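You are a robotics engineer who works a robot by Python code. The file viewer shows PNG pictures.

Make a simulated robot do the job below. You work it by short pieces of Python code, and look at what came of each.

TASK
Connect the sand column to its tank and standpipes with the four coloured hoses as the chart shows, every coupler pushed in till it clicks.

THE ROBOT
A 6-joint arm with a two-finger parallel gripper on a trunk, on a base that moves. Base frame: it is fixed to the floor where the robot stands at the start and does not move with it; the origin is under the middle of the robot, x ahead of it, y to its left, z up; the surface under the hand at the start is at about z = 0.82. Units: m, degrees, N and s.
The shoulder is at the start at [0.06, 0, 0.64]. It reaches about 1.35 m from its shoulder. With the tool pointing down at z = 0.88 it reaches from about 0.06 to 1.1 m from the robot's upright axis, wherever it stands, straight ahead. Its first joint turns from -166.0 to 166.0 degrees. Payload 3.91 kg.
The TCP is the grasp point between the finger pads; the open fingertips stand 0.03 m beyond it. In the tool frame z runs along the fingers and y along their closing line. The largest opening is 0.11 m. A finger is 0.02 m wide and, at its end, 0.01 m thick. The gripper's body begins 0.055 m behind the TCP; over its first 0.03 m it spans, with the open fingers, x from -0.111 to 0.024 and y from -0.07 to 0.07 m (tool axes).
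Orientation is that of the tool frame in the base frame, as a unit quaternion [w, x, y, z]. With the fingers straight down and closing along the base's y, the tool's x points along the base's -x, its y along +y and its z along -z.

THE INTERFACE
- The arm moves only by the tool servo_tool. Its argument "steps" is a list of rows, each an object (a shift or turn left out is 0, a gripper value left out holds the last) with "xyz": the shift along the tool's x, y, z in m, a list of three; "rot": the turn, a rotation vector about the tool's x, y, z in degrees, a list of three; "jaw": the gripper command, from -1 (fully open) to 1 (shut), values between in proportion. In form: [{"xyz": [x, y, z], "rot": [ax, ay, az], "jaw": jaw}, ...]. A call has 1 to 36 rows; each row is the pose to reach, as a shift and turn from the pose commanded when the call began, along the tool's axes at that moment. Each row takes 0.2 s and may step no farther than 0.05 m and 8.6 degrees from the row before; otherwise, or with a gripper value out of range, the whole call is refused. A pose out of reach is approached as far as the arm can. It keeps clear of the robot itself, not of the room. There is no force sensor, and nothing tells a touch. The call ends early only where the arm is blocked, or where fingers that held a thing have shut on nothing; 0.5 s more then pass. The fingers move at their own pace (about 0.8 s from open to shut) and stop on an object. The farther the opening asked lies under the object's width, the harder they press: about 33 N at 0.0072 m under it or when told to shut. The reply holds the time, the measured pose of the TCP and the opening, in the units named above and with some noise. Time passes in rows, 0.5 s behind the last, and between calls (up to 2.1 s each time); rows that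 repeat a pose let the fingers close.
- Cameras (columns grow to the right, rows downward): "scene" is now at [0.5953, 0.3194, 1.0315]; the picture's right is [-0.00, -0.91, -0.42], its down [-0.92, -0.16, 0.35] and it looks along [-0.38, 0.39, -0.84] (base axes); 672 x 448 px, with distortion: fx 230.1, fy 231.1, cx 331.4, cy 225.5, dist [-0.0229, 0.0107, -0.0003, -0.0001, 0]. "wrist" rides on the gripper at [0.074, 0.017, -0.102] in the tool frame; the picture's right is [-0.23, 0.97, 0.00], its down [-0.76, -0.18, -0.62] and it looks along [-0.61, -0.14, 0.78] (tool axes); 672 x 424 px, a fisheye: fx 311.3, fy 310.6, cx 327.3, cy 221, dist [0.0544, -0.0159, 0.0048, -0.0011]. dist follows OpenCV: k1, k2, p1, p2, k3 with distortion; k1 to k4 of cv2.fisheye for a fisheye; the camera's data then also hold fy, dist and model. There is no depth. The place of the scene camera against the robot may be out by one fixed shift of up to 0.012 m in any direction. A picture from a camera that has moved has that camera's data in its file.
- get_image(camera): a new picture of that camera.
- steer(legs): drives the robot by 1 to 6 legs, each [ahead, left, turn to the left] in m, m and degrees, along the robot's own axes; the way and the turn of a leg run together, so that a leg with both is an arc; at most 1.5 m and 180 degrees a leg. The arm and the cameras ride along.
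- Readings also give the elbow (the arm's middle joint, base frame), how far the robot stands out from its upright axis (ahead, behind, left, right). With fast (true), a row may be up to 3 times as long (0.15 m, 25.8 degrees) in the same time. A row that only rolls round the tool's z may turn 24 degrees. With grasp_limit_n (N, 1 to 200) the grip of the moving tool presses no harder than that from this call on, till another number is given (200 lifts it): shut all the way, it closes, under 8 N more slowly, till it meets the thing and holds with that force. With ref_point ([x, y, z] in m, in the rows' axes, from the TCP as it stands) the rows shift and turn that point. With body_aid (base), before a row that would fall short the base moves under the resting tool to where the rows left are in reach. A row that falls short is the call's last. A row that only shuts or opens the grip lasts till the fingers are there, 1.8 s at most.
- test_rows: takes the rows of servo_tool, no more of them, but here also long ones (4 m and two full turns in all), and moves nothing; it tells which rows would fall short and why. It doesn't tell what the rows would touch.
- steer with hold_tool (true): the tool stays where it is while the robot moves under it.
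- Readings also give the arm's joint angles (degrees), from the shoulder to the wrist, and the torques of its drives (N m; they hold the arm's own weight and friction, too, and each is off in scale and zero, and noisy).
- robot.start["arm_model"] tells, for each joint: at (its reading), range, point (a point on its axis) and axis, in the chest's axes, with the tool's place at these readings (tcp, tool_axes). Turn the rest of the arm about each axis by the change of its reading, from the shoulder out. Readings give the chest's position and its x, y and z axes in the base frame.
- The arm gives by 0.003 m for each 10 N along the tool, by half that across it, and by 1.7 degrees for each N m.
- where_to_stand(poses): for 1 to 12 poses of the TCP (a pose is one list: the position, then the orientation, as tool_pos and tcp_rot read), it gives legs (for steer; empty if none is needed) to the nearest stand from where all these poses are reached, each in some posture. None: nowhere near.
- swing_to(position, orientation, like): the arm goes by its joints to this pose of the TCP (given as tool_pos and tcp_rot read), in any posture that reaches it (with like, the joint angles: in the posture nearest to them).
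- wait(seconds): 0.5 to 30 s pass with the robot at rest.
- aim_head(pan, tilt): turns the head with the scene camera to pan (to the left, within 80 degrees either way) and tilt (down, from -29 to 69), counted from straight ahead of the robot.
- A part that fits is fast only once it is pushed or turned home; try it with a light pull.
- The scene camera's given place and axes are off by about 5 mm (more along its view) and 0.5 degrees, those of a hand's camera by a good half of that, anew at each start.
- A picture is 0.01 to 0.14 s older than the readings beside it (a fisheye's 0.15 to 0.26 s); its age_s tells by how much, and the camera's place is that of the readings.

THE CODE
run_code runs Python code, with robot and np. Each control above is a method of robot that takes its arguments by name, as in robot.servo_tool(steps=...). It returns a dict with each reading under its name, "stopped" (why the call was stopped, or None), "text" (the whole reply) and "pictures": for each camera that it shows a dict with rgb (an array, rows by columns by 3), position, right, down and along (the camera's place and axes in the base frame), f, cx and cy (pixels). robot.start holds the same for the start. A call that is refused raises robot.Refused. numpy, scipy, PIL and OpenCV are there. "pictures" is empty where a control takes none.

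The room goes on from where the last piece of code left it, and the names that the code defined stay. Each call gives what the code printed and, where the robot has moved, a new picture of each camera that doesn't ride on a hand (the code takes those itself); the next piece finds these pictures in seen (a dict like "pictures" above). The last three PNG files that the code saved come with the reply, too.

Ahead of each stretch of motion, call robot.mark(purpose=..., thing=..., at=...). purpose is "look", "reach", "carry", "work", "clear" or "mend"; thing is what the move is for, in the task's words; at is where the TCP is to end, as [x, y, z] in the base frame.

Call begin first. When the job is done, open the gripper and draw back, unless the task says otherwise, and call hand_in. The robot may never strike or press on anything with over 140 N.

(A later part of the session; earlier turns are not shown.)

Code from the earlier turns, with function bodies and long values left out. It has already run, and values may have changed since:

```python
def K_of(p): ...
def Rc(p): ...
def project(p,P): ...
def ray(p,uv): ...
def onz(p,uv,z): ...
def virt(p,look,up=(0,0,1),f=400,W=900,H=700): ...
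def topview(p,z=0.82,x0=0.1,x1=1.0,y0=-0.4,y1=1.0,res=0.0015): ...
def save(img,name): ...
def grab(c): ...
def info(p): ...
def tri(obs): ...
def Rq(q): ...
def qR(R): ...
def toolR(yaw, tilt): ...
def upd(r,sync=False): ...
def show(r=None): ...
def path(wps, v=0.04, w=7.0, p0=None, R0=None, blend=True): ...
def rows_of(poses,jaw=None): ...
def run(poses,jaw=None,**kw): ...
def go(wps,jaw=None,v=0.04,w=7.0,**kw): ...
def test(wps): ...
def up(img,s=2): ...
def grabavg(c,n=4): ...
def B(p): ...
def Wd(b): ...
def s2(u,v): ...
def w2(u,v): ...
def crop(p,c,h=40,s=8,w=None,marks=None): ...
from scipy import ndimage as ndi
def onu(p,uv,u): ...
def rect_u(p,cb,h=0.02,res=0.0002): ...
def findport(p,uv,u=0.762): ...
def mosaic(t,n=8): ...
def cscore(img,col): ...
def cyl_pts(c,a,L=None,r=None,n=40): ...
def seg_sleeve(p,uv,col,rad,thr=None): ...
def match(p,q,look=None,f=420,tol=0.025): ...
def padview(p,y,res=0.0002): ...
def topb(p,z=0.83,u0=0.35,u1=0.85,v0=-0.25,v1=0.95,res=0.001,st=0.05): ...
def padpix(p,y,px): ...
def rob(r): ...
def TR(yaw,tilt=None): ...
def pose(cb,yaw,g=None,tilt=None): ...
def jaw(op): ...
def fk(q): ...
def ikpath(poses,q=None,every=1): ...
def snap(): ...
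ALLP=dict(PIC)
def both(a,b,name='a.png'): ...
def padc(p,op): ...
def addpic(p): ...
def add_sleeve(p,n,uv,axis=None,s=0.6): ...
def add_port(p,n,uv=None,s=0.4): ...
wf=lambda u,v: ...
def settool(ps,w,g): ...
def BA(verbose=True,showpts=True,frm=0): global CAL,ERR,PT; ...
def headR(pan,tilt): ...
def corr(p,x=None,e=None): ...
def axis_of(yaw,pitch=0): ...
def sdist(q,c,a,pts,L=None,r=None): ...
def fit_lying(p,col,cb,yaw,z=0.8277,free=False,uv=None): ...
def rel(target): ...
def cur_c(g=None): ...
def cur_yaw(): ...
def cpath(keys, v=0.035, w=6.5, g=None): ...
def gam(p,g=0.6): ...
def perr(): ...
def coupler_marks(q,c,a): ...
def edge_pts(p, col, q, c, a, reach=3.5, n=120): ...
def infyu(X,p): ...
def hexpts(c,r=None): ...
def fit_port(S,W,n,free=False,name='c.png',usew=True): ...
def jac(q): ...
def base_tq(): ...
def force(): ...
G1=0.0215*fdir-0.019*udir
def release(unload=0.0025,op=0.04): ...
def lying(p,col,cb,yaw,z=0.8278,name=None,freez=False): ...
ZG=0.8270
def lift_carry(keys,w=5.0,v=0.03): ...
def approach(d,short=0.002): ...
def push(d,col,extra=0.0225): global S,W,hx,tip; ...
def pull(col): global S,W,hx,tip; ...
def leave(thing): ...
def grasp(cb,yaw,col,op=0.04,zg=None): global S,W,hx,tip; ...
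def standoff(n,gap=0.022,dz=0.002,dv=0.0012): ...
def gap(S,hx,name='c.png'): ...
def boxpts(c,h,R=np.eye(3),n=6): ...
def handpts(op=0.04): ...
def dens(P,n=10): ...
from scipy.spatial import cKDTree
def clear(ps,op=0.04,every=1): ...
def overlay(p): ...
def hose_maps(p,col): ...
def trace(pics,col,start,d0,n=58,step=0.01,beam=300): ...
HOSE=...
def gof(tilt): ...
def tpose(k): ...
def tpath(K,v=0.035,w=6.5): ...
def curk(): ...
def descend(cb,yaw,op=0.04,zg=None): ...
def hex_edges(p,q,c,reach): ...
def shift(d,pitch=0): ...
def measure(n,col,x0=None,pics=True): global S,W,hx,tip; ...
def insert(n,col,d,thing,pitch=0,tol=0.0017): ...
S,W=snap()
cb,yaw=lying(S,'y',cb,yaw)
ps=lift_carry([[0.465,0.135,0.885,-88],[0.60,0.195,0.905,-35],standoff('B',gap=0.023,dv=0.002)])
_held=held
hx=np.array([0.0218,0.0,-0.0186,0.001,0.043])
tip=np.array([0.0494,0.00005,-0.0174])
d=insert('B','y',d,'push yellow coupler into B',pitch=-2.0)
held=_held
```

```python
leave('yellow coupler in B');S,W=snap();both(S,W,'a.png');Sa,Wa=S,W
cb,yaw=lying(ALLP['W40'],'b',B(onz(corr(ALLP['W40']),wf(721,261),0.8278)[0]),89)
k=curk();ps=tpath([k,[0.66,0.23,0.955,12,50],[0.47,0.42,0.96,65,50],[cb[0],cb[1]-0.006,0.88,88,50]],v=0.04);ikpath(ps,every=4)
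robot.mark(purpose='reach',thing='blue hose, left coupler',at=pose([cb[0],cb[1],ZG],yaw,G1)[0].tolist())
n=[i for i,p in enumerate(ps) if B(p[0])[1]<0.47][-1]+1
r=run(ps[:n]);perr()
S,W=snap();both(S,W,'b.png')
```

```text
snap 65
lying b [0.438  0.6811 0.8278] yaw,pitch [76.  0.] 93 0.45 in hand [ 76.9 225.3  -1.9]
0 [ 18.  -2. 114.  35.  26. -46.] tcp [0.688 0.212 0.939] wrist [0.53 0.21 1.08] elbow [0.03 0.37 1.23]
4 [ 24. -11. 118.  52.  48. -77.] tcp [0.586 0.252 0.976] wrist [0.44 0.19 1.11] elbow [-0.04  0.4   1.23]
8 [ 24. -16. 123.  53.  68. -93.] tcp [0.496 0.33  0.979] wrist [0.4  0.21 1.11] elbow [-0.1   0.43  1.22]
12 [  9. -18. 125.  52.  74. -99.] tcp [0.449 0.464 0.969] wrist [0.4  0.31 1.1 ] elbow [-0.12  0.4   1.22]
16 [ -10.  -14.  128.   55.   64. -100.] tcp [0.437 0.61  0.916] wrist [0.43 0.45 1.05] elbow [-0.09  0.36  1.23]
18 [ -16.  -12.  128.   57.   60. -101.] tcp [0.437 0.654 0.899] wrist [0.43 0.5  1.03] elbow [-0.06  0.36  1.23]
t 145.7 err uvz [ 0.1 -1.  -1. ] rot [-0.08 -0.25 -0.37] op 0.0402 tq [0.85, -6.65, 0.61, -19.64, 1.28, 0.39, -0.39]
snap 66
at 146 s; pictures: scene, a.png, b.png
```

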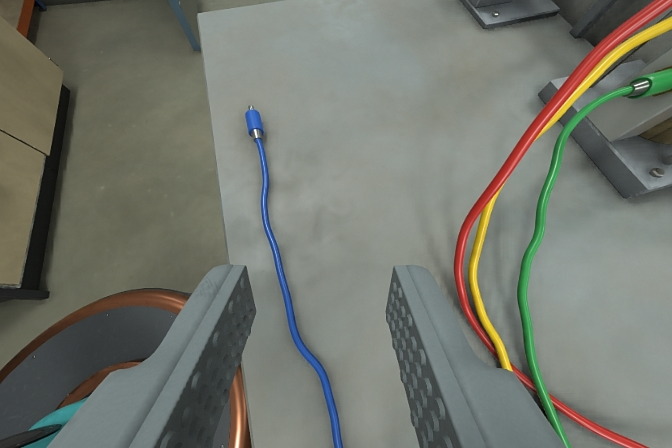

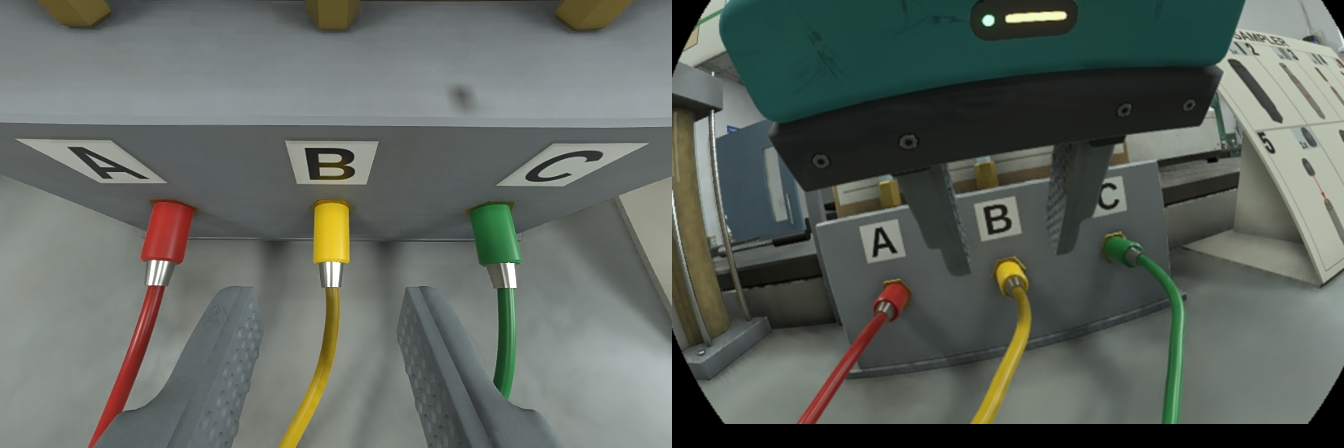

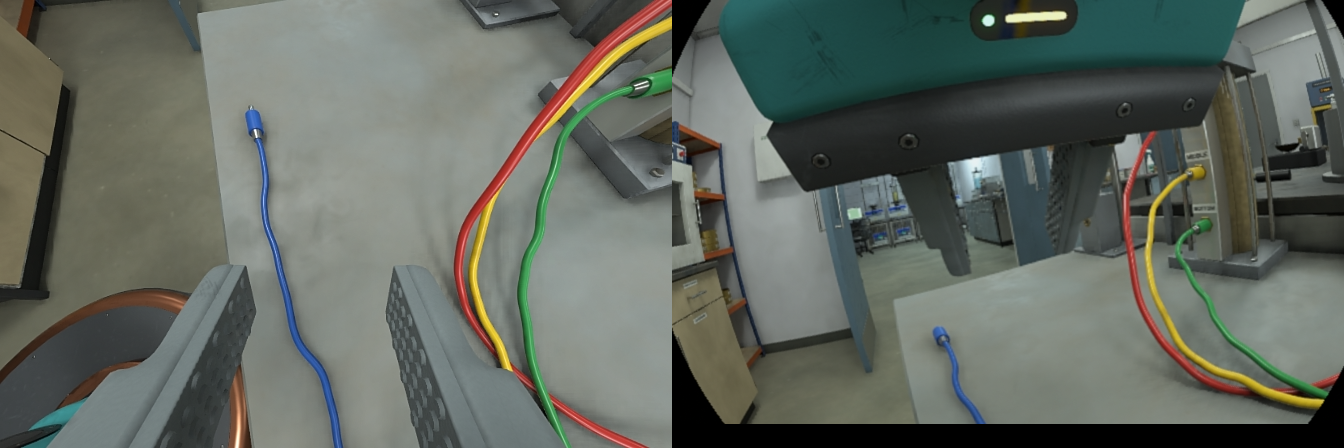

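```python
def stereo_pt(col,uv):
    q=corr(S);qw,sd=hose_maps(W,col);ts=np.arange(0.08,0.4,0.001);P=q['position']+ts[:,None]*ray(q,uv)[0];u=project(qw,P);v=ndi.map_coordinates(sd,[u[:,1],u[:,0]],order=1,cval=-99);v[P[:,2]<0.82]=-99;return B(P[v.argmax()])
Rd=np.array([stereo_pt('r',uv) for uv in[(660,8),(600,50),(540,122),(490,190),(460,250),(465,305),(490,348),(560,405)]]);print(Rd.round(3))
Y=np.array([stereo_pt('y',uv) for uv in[(660,27),(600,68),(490,210),(474,275),(498,348)]]);print(Y.round(3))
HOSE['r']=np.vstack([[[.772,.569,1.03],[.706,.572,1.024]],Rd]);HOSE['y']=np.vstack([[[.772,.569,.96]],Y,[[.57,.32,.825],[.62,.24,.85],[.73,.208,.88]]])
cb,yaw=lying(S,'b',B(onz(corr(S),[254,122],0.8278)[0]),89)
ps=cpath([[cb[0],cb[1]-0.005,0.875,yaw]],v=0.04);clear(ps+[pose([cb[0],cb[1],ZG],yaw,G1)],every=2)
r=run(ps);perr()
S,W=snap();both(S,W,'b.png');cb,yaw=lying(S,'b',cb,yaw,name='c.png')
```

```text
[[0.612 0.547 0.968]
 [0.603 0.547 0.956]
 [0.582 0.531 0.936]
 [0.566 0.514 0.906]
 [0.587 0.494 0.82 ]
 [0.565 0.451 0.826]
 [0.504 0.452 0.938]
 [0.597 0.372 0.826]]
[[0.673 0.566 0.943]
 [0.65  0.561 0.93 ]
 [0.578 0.508 0.884]
 [0.586 0.471 0.823]
 [0.571 0.418 0.833]]
lying b [0.4345 0.6854 0.8278] yaw,pitch [89. -0.] 87 0.05 in hand [ 208.1   79.3 -140. ]
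0 umax 0.509 zmin 0.937 {'g': 0.152, 'y': 0.11, 'r': 0.028} pipe 0.330
2 umax 0.507 zmin 0.912 {'g': 0.15, 'y': 0.11, 'r': 0.028} pipe 0.375
4 umax 0.505 zmin 0.884 {'g': 0.154, 'y': 0.097, 'r': 0.049} pipe 0.410
6 umax 0.504 zmin 0.867 {'g': 0.165, 'y': 0.104, 'r': 0.061} pipe 0.454
7 umax 0.504 zmin 0.819 {'g': 0.143, 'y': 0.086, 'r': 0.036} pipe 0.459
t 147.7 err uvz [ 0.8 -2.  -1. ] rot [ 0.19 -0.13 -0.04] op 0.0402 tq [0.94, -11.98, 0.82, -18.87, 1.24, 0.32, -0.27]
snap 67
lying b [0.4349 0.6836 0.8278] yaw,pitch [88.7  0. ] 120 0.05 in hand [ 26.5   0.6 -65.3]
at 148 s; pictures: scene, b.png, c.png
```

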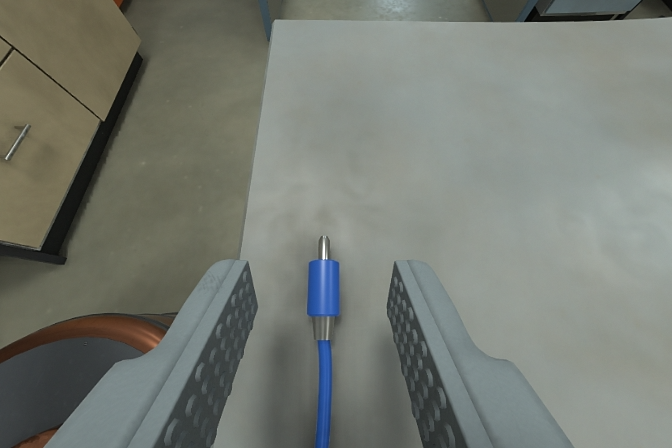

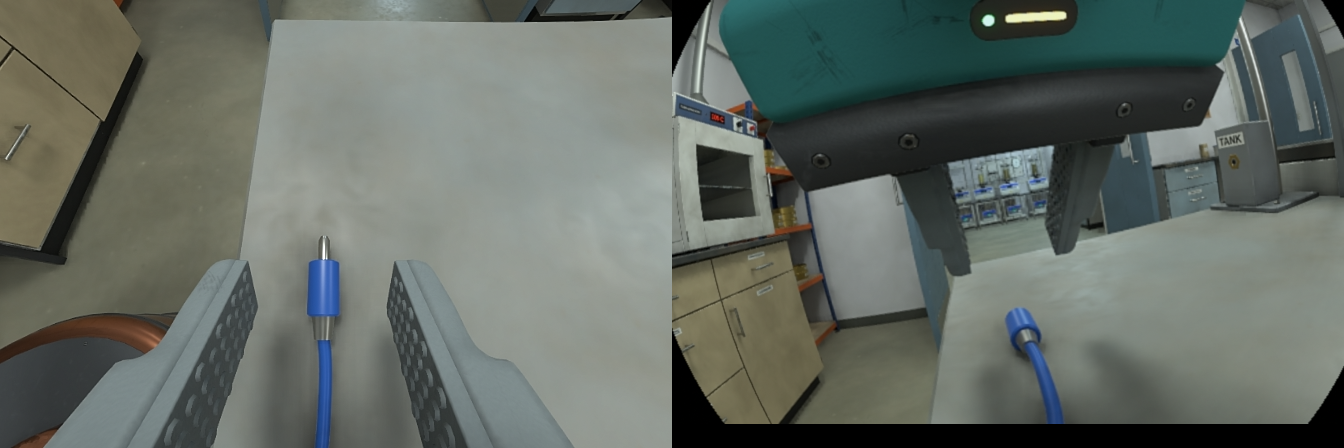

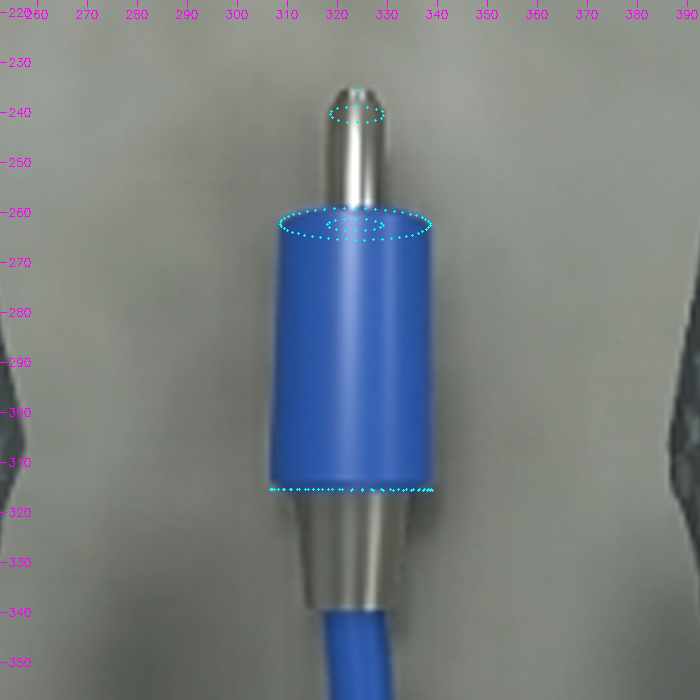

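```python
HOSE['r']=np.vstack([[[.772,.569,1.03],[.706,.572,1.024]],Rd[:4],[[.558,.48,.865],[.562,.44,.835],[.597,.372,.826],[.68,.30,.86],[.73,.283,.88]]])
grasp(cb,yaw,'b')
```

```text
t 149.3 err uvz [0.1 0.4 0.9] rot [ 0.21  0.   -0.03] op 0.0402 tq [2.35, -11.78, 1.31, -15.22, -0.01, 0.26, -0.38]
force by hand uvz N [-1.6 -4.  -4.9]
t 150.1 err uvz [ 1.3 -1.1  0.8] rot [ 0.54 -0.03 -0.12] op 0.0145 tq [0.8, -12.03, 1.25, -15.7, 0.38, 0.36, -0.17]
force by hand uvz N [-1.4 -0.6 -4.8]
snap 68
held centre mm [ 21.13   0.16 -18.45] yaw,pitch deg [-0.26  0.41] tip [ 48.78   0.03 -18.25] [] n [114, 82] med 0.23
at 150 s; pictures: scene, a.png, b.png
```

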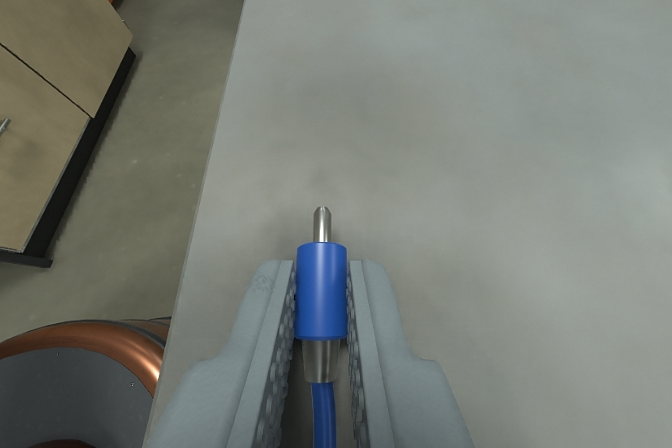

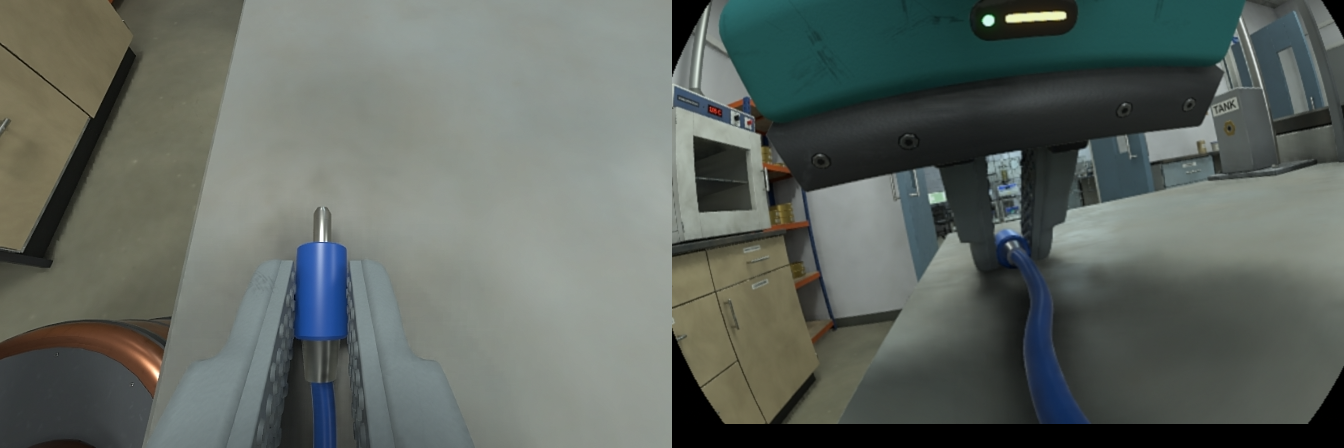

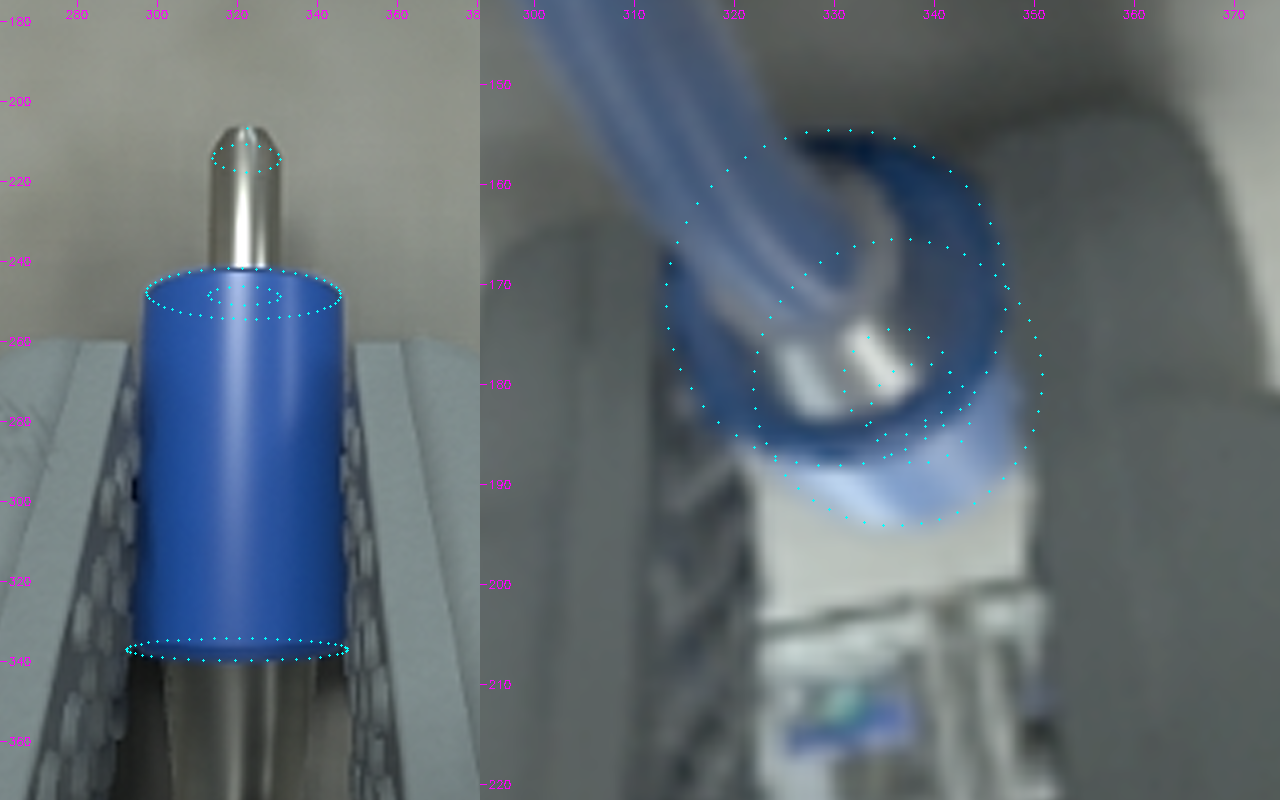

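```python
ps=lift_carry([[0.465,0.775,0.875,80],[0.57,0.835,0.892,45],standoff('TANK',gap=0.025,dv=0.002)]);ikpath(ps,every=4)
robot.mark(purpose='carry',thing='blue hose coupler to TANK',at=ps[-1][0].tolist())
r=run(ps);perr()
d=measure('TANK','b');both(S,W)
```

```text
0 [ -17.   -9.  132.   60.   57. -106.] tcp [0.434 0.664 0.849] wrist [0.43 0.51 0.98] elbow [-0.04  0.36  1.23]
4 [ -21.  -10.  129.   60.   54. -100.] tcp [0.441 0.695 0.874] wrist [0.43 0.54 1.01] elbow [-0.04  0.36  1.23]
8 [-31.  -6. 123.  57.  37. -81.] tcp [0.483 0.78  0.901] wrist [0.43 0.63 1.03] elbow [-0.    0.37  1.23]
12 [-36.  -3. 119.  39.  20. -49.] tcp [0.533 0.814 0.91 ] wrist [0.44 0.69 1.04] elbow [0.02 0.39 1.23]
16 [-39.   1. 114. -15.  16.  18.] tcp [0.588 0.825 0.911] wrist [0.46 0.74 1.04] elbow [0.06 0.41 1.23]
20 [-41.   7. 107. -48.  27.  62.] tcp [0.648 0.833 0.911] wrist [0.5  0.79 1.04] elbow [0.1  0.46 1.22]
24 [-41.  13.  99. -54.  39.  76.] tcp [0.7  0.84 0.91] wrist [0.54 0.84 1.04] elbow [0.15 0.5  1.21]
t 156.2 err uvz [ 1.1 -0.3  0.2] rot [ 0.19 -0.09  0.18] op 0.0145 tq [1.74, -39.91, 1.02, -20.02, -0.46, -0.27, -0.3]
snap 69
held centre mm [ 21.28   0.09 -18.57] yaw,pitch deg [0.05 0.6 ] tip [ 48.93   0.11 -18.28] [] n [117, 76] med 0.24
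ring TANK [0.7767 0.8379 0.8914] in hand [ 75.23  -0.88 -18.37] [] [60, 20] 0.16
hole - tip mm [26.3  -0.99 -0.49]
at 156 s; pictures: scene, b.png, c.png, a.png
```

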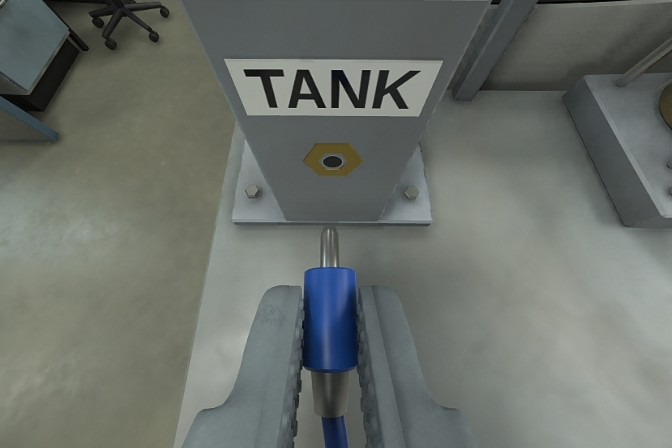

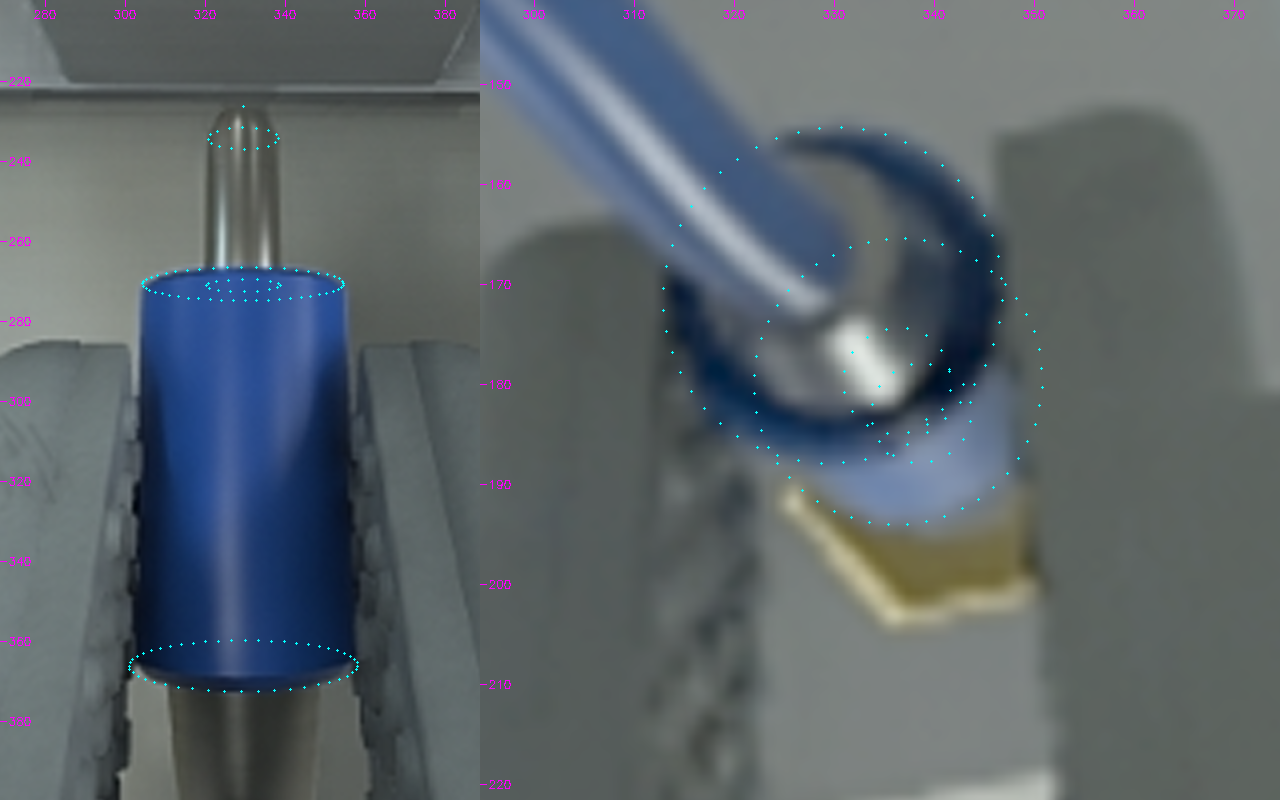

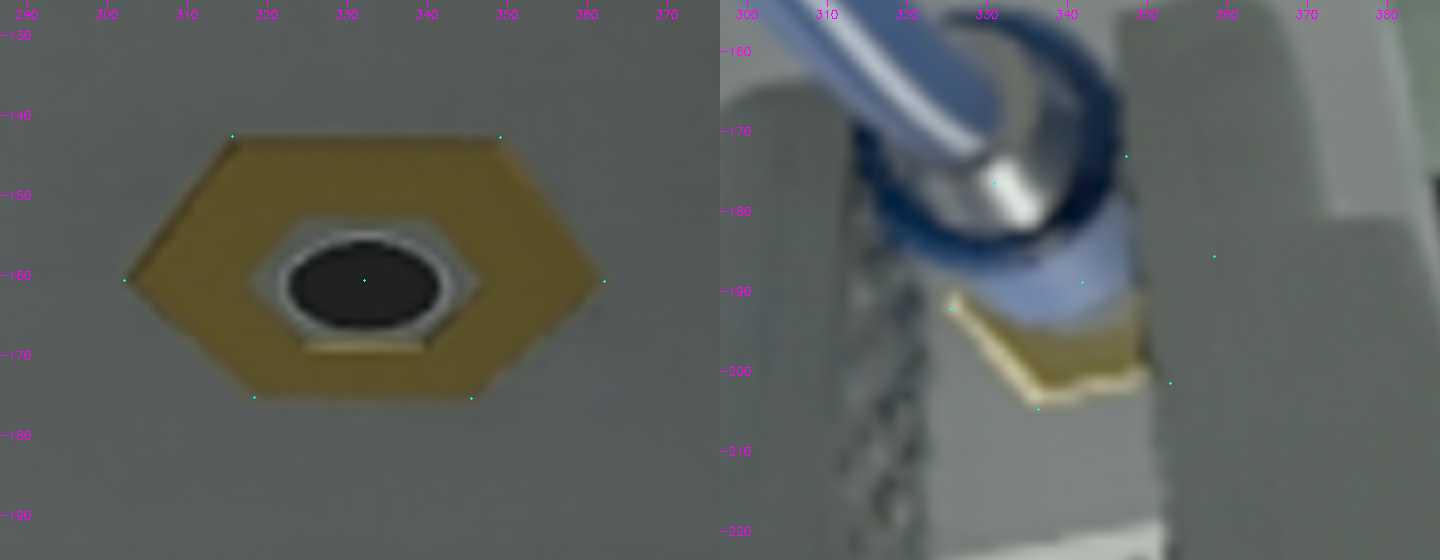

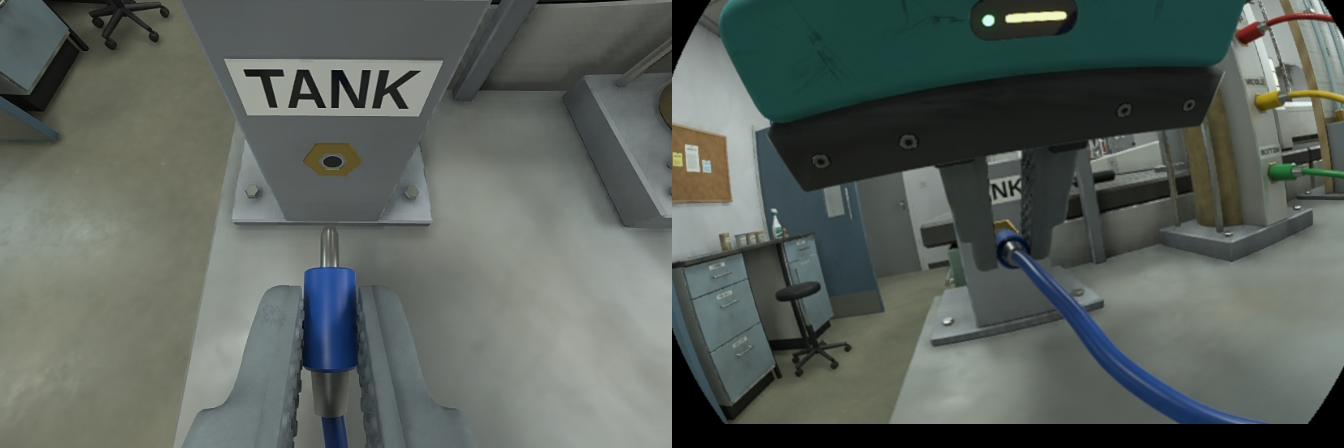

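```python
PT['TANK']=Wd([0.7767,0.8379,0.891])
d=insert('TANK','b',d,'push blue coupler into TANK',pitch=-0.4)
```

```text
t 157.5 err uvz [ 0.1 -0.9  0.4] rot [ 0.26 -0.4   0.34] op 0.0145 tq [1.41, -40.33, 1.08, -20.91, -0.61, -0.28, -0.24]
snap 70
held centre mm [ 21.23   0.08 -18.59] yaw,pitch deg [-0.01  0.48] tip [ 48.88   0.07 -18.36] [] n [112, 75] med 0.23
ring TANK [0.7761 0.8384 0.891 ] in hand [ 51.23   1.13 -19.06] [] [57, 11] 0.23
hole - tip mm [ 2.34  1.06 -1.11]
t 159.4 err uvz [-6.5  0.1  3.1] rot [ 0.08  0.58 -0.16] op 0.0145 tq [9.47, -37.52, 1.3, -26.82, -2.57, -2.09, -0.25]
force by hand uvz N [22.6  2.9  0.4]
snap 71
held centre mm [ 21.15   0.08 -18.6 ] yaw,pitch deg [-0.45 -0.16] tip [ 48.8   -0.14 -18.68] [] n [80, 81] med 0.25
gap mm [0.15 0.25]
t 160.3 err uvz [ 4.1 -0.2  1.3] rot [ 0.23 -0.47  0.08] op 0.0142 tq [-0.05, -44.44, 1.42, -18.14, -0.02, 0.97, -0.25]
force by hand uvz N [-9.3 -3.8  0.4]
snap 72
held centre mm [ 21.15   0.05 -18.51] yaw,pitch deg [-0.82 -0.33] tip [ 48.8   -0.34 -18.66] [] n [85, 76] med 0.24
gap mm [0.25 0.15]
at 160 s; pictures: scene, c.png, a.png, b.png
```

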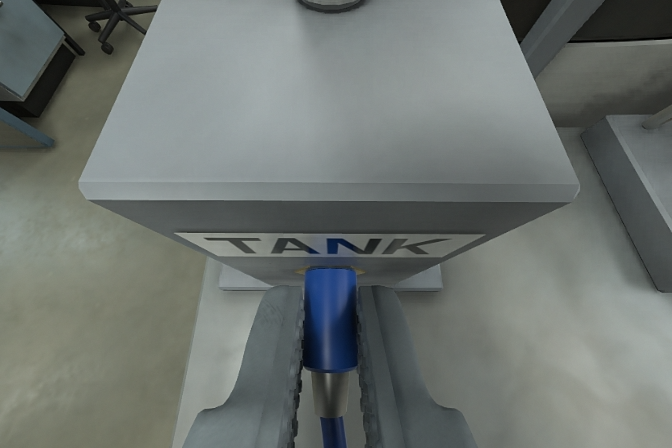

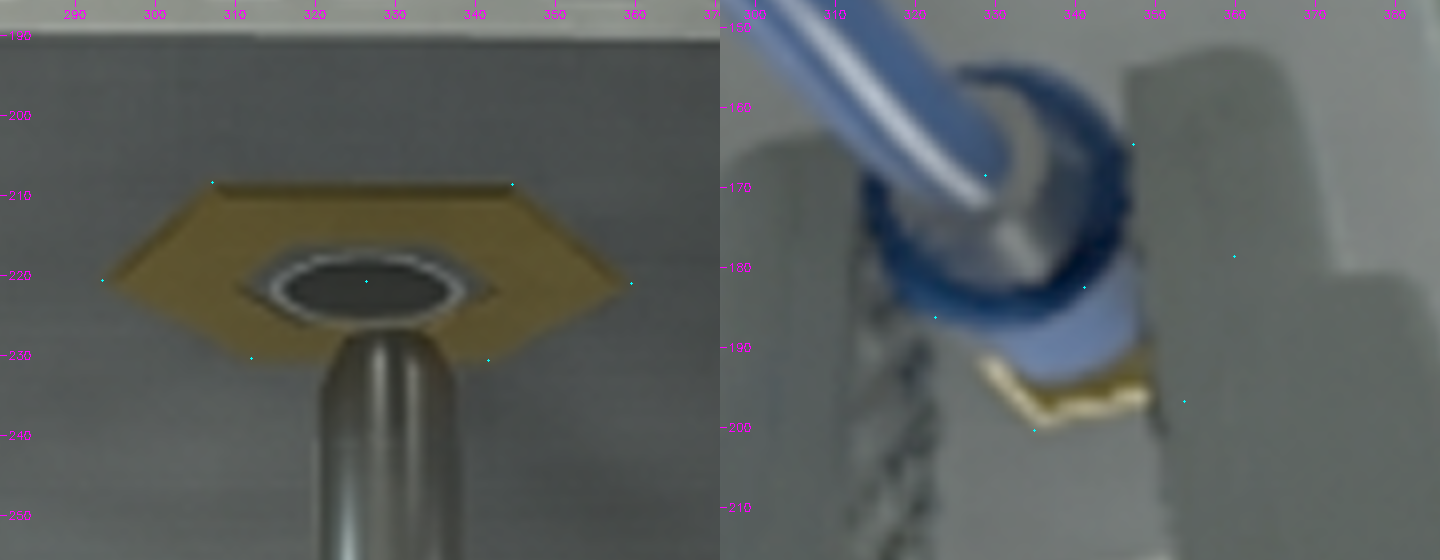

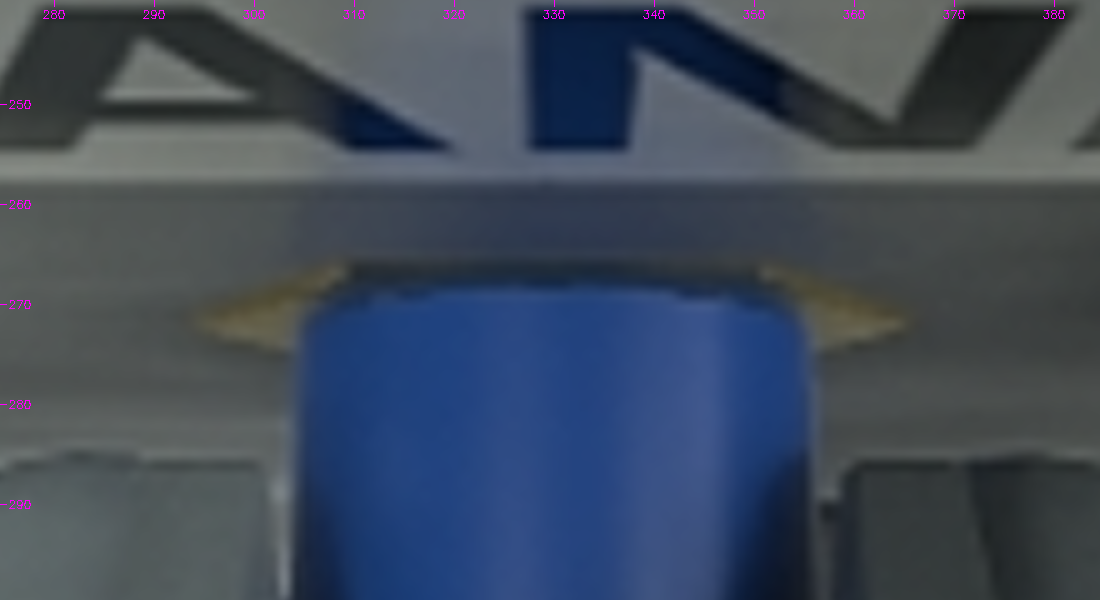

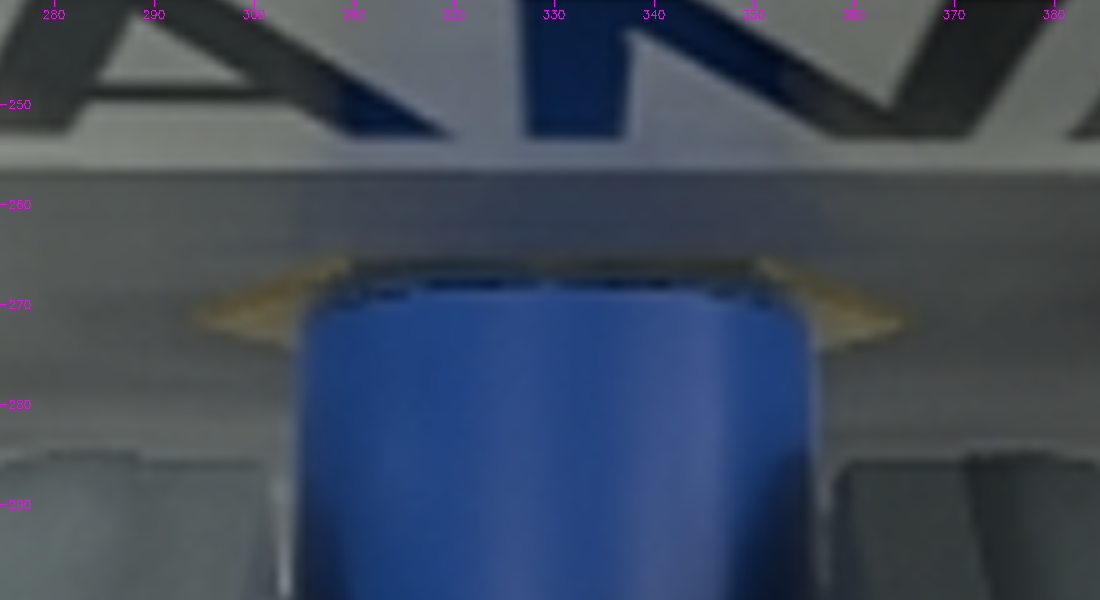

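```python
leave('blue coupler in TANK');S,W=snap();both(S,W,'a.png')
k=curk();ps=tpath([k,[0.66,0.81,0.96,-12,50],[0.50,0.62,0.99,-60,50],[0.445,0.40,0.96,-100,50]],v=0.042);ikpath(ps,every=4);clear(ps,every=3)
robot.mark(purpose='reach',thing='blue hose, right coupler',at=pose([.44,.33,ZG],-105,G1)[0].tolist())
r=run(ps);perr()
S,W=snap();both(overlay(S),overlay(W),'b.png');save(topb(S,0.8277,.35,.7,.15,.55,0.0005),'c.png')
```

```text
snap 73
0 [-41.  12.  97. -51.  43.  73.] tcp [0.696 0.836 0.945] wrist [0.54 0.84 1.08] elbow [0.14 0.49 1.21]
4 [-47.   4. 101. -53.  66.  91.] tcp [0.587 0.778 0.993] wrist [0.44 0.84 1.12] elbow [0.08 0.45 1.23]
8 [-47.  -1. 106. -50.  85. 105.] tcp [0.511 0.685 1.007] wrist [0.41 0.8  1.14] elbow [0.04 0.41 1.23]
12 [-40.  -5. 110. -45.  98. 117.] tcp [0.469 0.571 1.005] wrist [0.43 0.72 1.14] elbow [0.01 0.38 1.23]
16 [-25.  -8. 115. -41. 102. 125.] tcp [0.449 0.437 0.982] wrist [0.47 0.59 1.11] elbow [-0.02  0.37  1.23]
17 [-23.  -8. 115. -41. 102. 125.] tcp [0.449 0.421 0.979] wrist [0.48 0.58 1.11] elbow [-0.02  0.37  1.23]
0 umax 0.732 zmin 0.918 {'g': 0.227, 'y': 0.207, 'r': 0.201} pipe 0.794
3 umax 0.659 zmin 0.960 {'g': 0.224, 'y': 0.199, 'r': 0.186} pipe 0.761
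6 umax 0.601 zmin 0.975 {'g': 0.221, 'y': 0.176, 'r': 0.158} pipe 0.712
9 umax 0.558 zmin 0.982 {'g': 0.21, 'y': 0.158, 'r': 0.13} pipe 0.638
12 umax 0.529 zmin 0.978 {'g': 0.192, 'y': 0.131, 'r': 0.094} pipe 0.560
15 umax 0.527 zmin 0.962 {'g': 0.165, 'y': 0.132, 'r': 0.091} pipe 0.459
17 umax 0.539 zmin 0.952 {'g': 0.162, 'y': 0.105, 'r': 0.066} pipe 0.402
t 166.3 err uvz [-0.  -0.1 -0.5] rot [ 0.36 -0.21  0.04] op 0.0403 tq [1.68, -16.14, 0.39, -19.21, -0.8, 0.75, -0.3]
snap 74
at 166 s; pictures: scene, a.png, b.png, c.png
```

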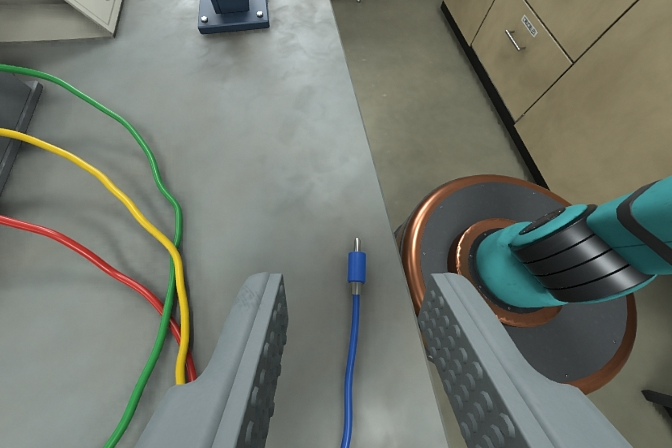

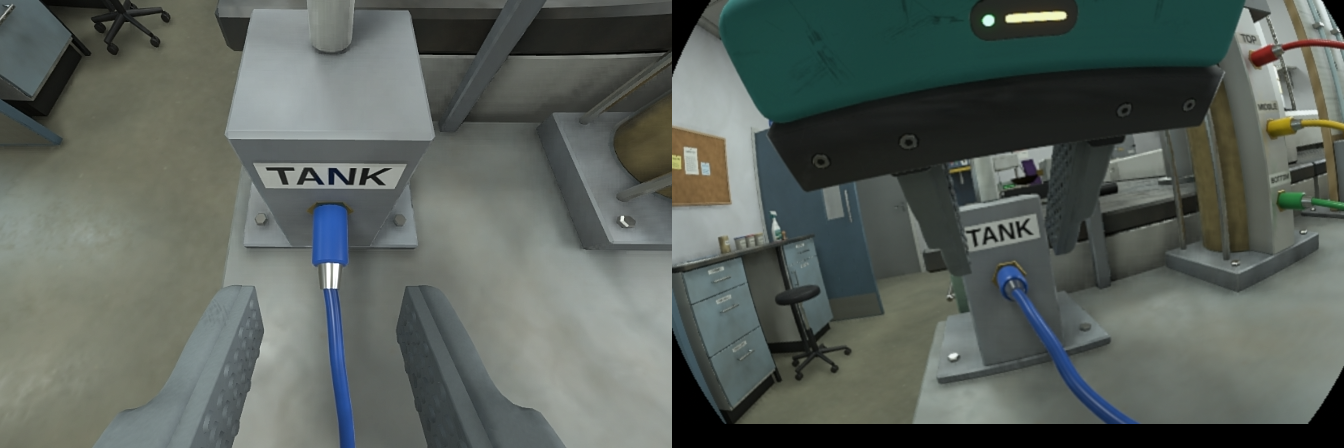

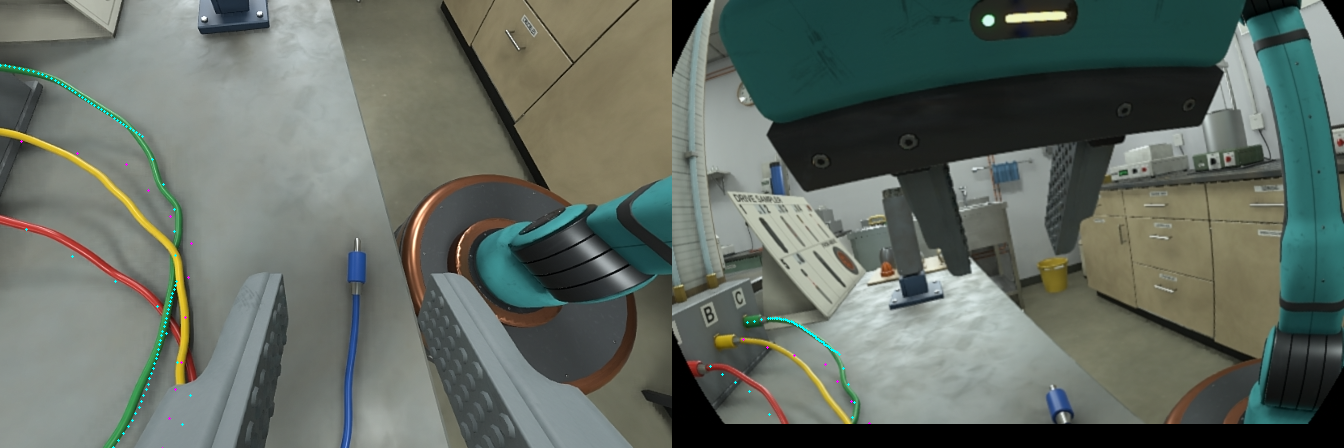

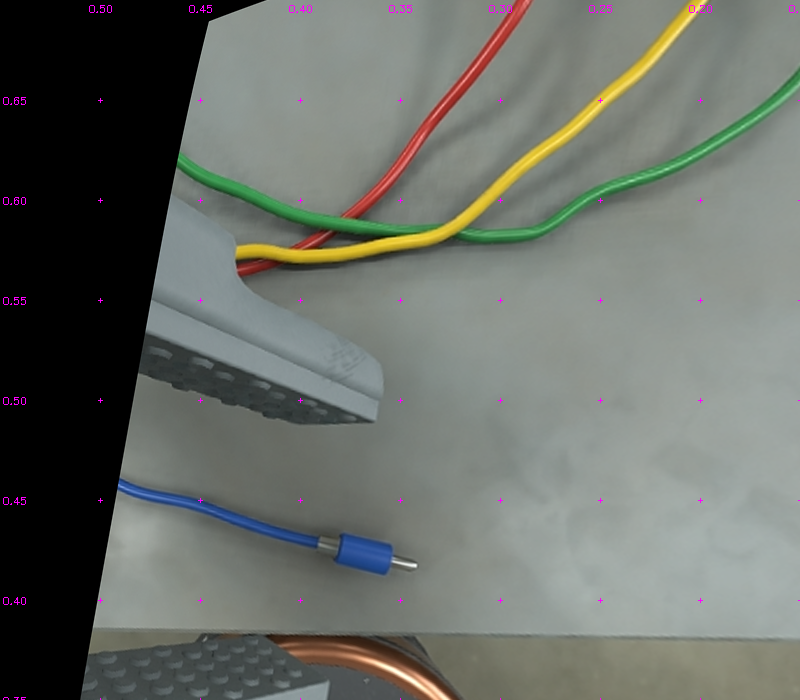

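```python
cb,yaw=lying(S,'b',[.423,.368],-102);clear([pose([cb[0],cb[1],ZG],yaw,G1)]);ikpath([pose([cb[0],cb[1],ZG],yaw,G1)])
grasp(cb,yaw,'b',zg=0.8272)
```

```text
lying b [0.423  0.3674 0.8278] yaw,pitch [-103.7    0. ] 119 0.06 in hand [  58.3  -16.4 -150.3]
0 umax 0.526 zmin 0.819 {'g': 0.087, 'y': 0.06, 'r': 0.042} pipe 0.369
0 [-20.  -5. 128. -40.  90. 135.] tcp [0.428 0.388 0.846] wrist [0.47 0.54 0.98] elbow [0.01 0.38 1.23]
t 168.5 err uvz [ 0.5 -0.4  1.1] rot [-0.2  -0.01  0.15] op 0.0403 tq [0.9, -15.56, 0.66, -16.38, 0.1, 0.36, -0.24]
force by hand uvz N [-1.5  0.6 -5.3]
t 169.0 err uvz [ 0.7 -0.4  1.2] rot [0.17 0.05 0.16] op 0.0146 tq [2.0, -16.18, 0.86, -16.21, -0.48, 0.17, -0.25]
force by hand uvz N [ 0.2 -2.3 -5.7]
snap 75
held centre mm [ 20.38  -0.18 -20.17] yaw,pitch deg [-1.5  -5.71] tip [ 47.89  -0.91 -22.91] [] n [85, 72] med 0.29
at 169 s; pictures: scene, a.png, b.png
```

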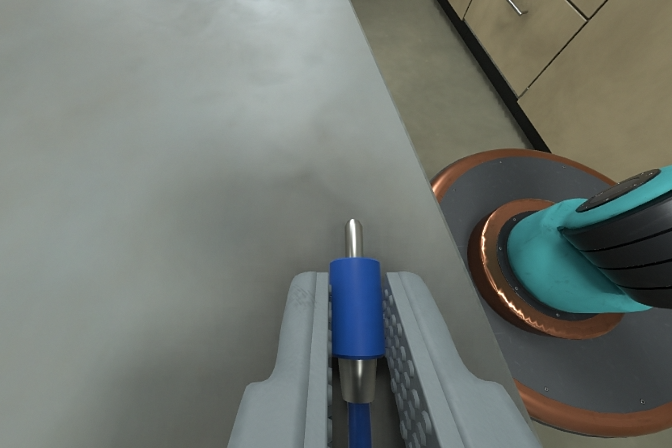

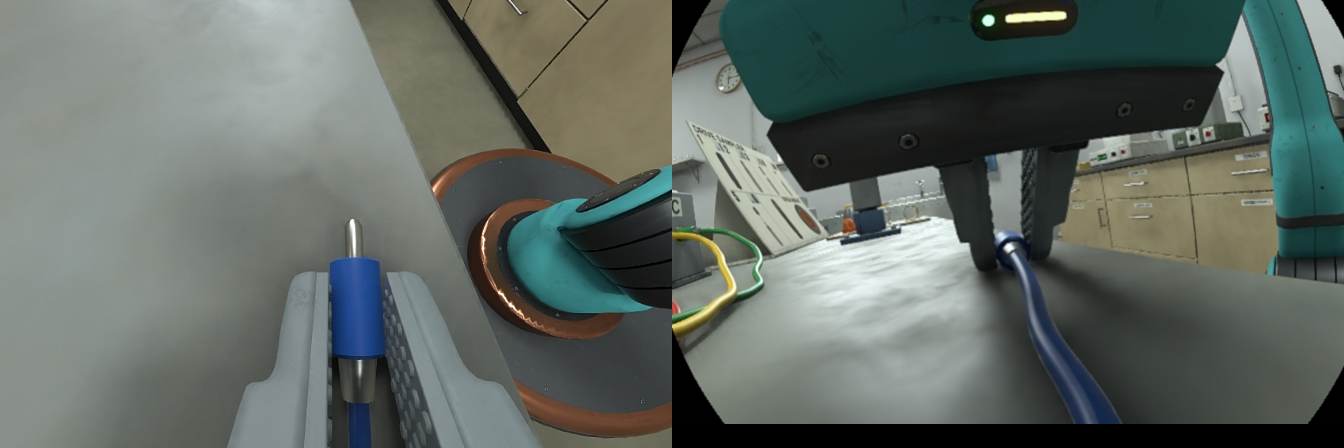

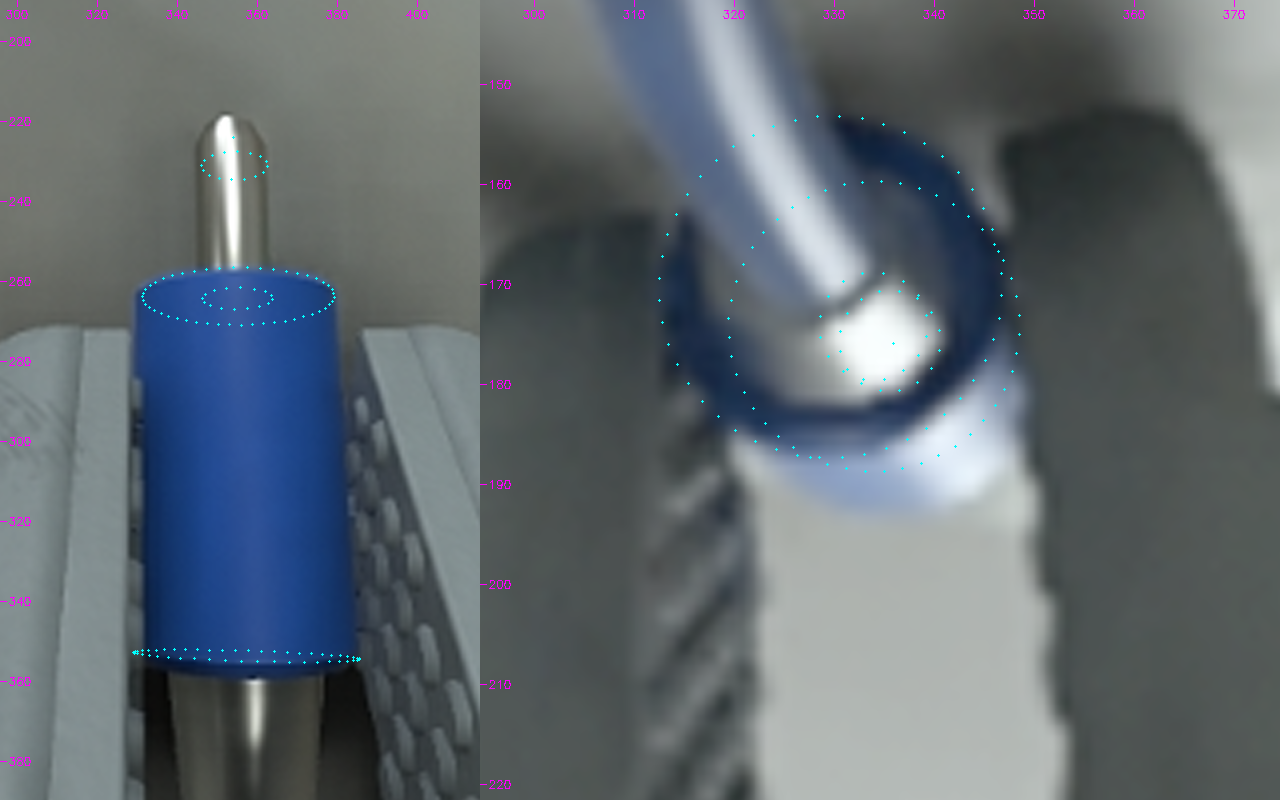

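```python
hx=np.array([0.0204,0,-0.0191,0,0.005]);tip=np.array([0.048,0,-0.019])
ps=lift_carry([[0.435,0.41,0.895,-97],[0.48,0.495,1.035,-65],[0.60,0.56,1.108,-24],standoff('INLET',gap=0.023,dv=0.0015,dz=0.0012)]);ikpath(ps,every=4);clear(ps,0.015,3)
Hp=handpts(0.015);m=min(cKDTree(dens(HOSE['r'])).query(B(Hp@R.T+p))[0].min() for p,R in ps);print(m);assert m>0.025
robot.mark(purpose='carry',thing='blue hose coupler to INLET',at=ps[-1][0].tolist())
r=run(ps);perr()
d=measure('INLET','b');both(S,W)
```

```text
0 [-20.  -5. 127. -40.  91. 135.] tcp [0.428 0.389 0.849] wrist [0.47 0.54 0.98] elbow [0.01 0.38 1.24]
4 [-23.  -6. 124. -40.  94. 132.] tcp [0.433 0.411 0.889] wrist [0.46 0.57 1.02] elbow [-0.01  0.37  1.23]
8 [-31.  -9. 116. -44.  97. 119.] tcp [0.45  0.474 0.983] wrist [0.43 0.63 1.11] elbow [-0.03  0.36  1.23]
12 [-35. -11. 110. -49.  91. 104.] tcp [0.471 0.515 1.055] wrist [0.4  0.66 1.19] elbow [-0.04  0.34  1.23]
16 [-36. -11. 106. -50.  80.  88.] tcp [0.512 0.548 1.101] wrist [0.4  0.66 1.23] elbow [-0.04  0.34  1.23]
20 [-32. -10. 102. -46.  64.  69.] tcp [0.573 0.568 1.126] wrist [0.43 0.64 1.26] elbow [-0.04  0.35  1.23]
24 [-23.  -5.  97. -31.  46.  43.] tcp [0.666 0.572 1.13 ] wrist [0.51 0.59 1.26] elbow [0.   0.38 1.24]
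26 [-20.  -3.  95. -24.  42.  32.] tcp [0.7  0.57 1.13] wrist [0.54 0.57 1.26] elbow [0.03 0.39 1.23]
0 umax 0.526 zmin 0.822 {'g': 0.088, 'y': 0.061, 'r': 0.044} pipe 0.369
3 umax 0.525 zmin 0.845 {'g': 0.097, 'y': 0.064, 'r': 0.051} pipe 0.377
6 umax 0.519 zmin 0.908 {'g': 0.143, 'y': 0.093, 'r': 0.069} pipe 0.432
9 umax 0.518 zmin 0.977 {'g': 0.183, 'y': 0.142, 'r': 0.111} pipe 0.481
12 umax 0.531 zmin 1.028 {'g': 0.216, 'y': 0.165, 'r': 0.128} pipe 0.504
15 umax 0.560 zmin 1.064 {'g': 0.238, 'y': 0.18, 'r': 0.129} pipe 9.000
18 umax 0.597 zmin 1.091 {'g': 0.243, 'y': 0.182, 'r': 0.13} pipe 9.000
21 umax 0.641 zmin 1.101 {'g': 0.234, 'y': 0.169, 'r': 0.114} pipe 9.000
24 umax 0.705 zmin 1.103 {'g': 0.217, 'y': 0.157, 'r': 0.082} pipe 9.000
26 umax 0.734 zmin 1.103 {'g': 0.213, 'y': 0.151, 'r': 0.078} pipe 9.000
0.04353101112428235
t 175.0 err uvz [ 0.4 -2.  -0. ] rot [-0.07 -0.25 -0.18] op 0.0147 tq [1.44, -23.14, 0.49, -21.19, -0.21, -0.95, -0.33]
snap 76
held centre mm [ 20.22  -0.02 -18.88] yaw,pitch deg [-1.14  0.28] tip [ 47.86  -0.57 -18.75] [] n [112, 91] med 0.24
ring INLET [0.7721 0.5683 1.1112] in hand [ 71.15   0.99 -19.21] [] [60, 12] 0.08
hole - tip mm [23.29  1.56 -0.87]
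at 175 s; pictures: scene, b.png, c.png, a.png
```

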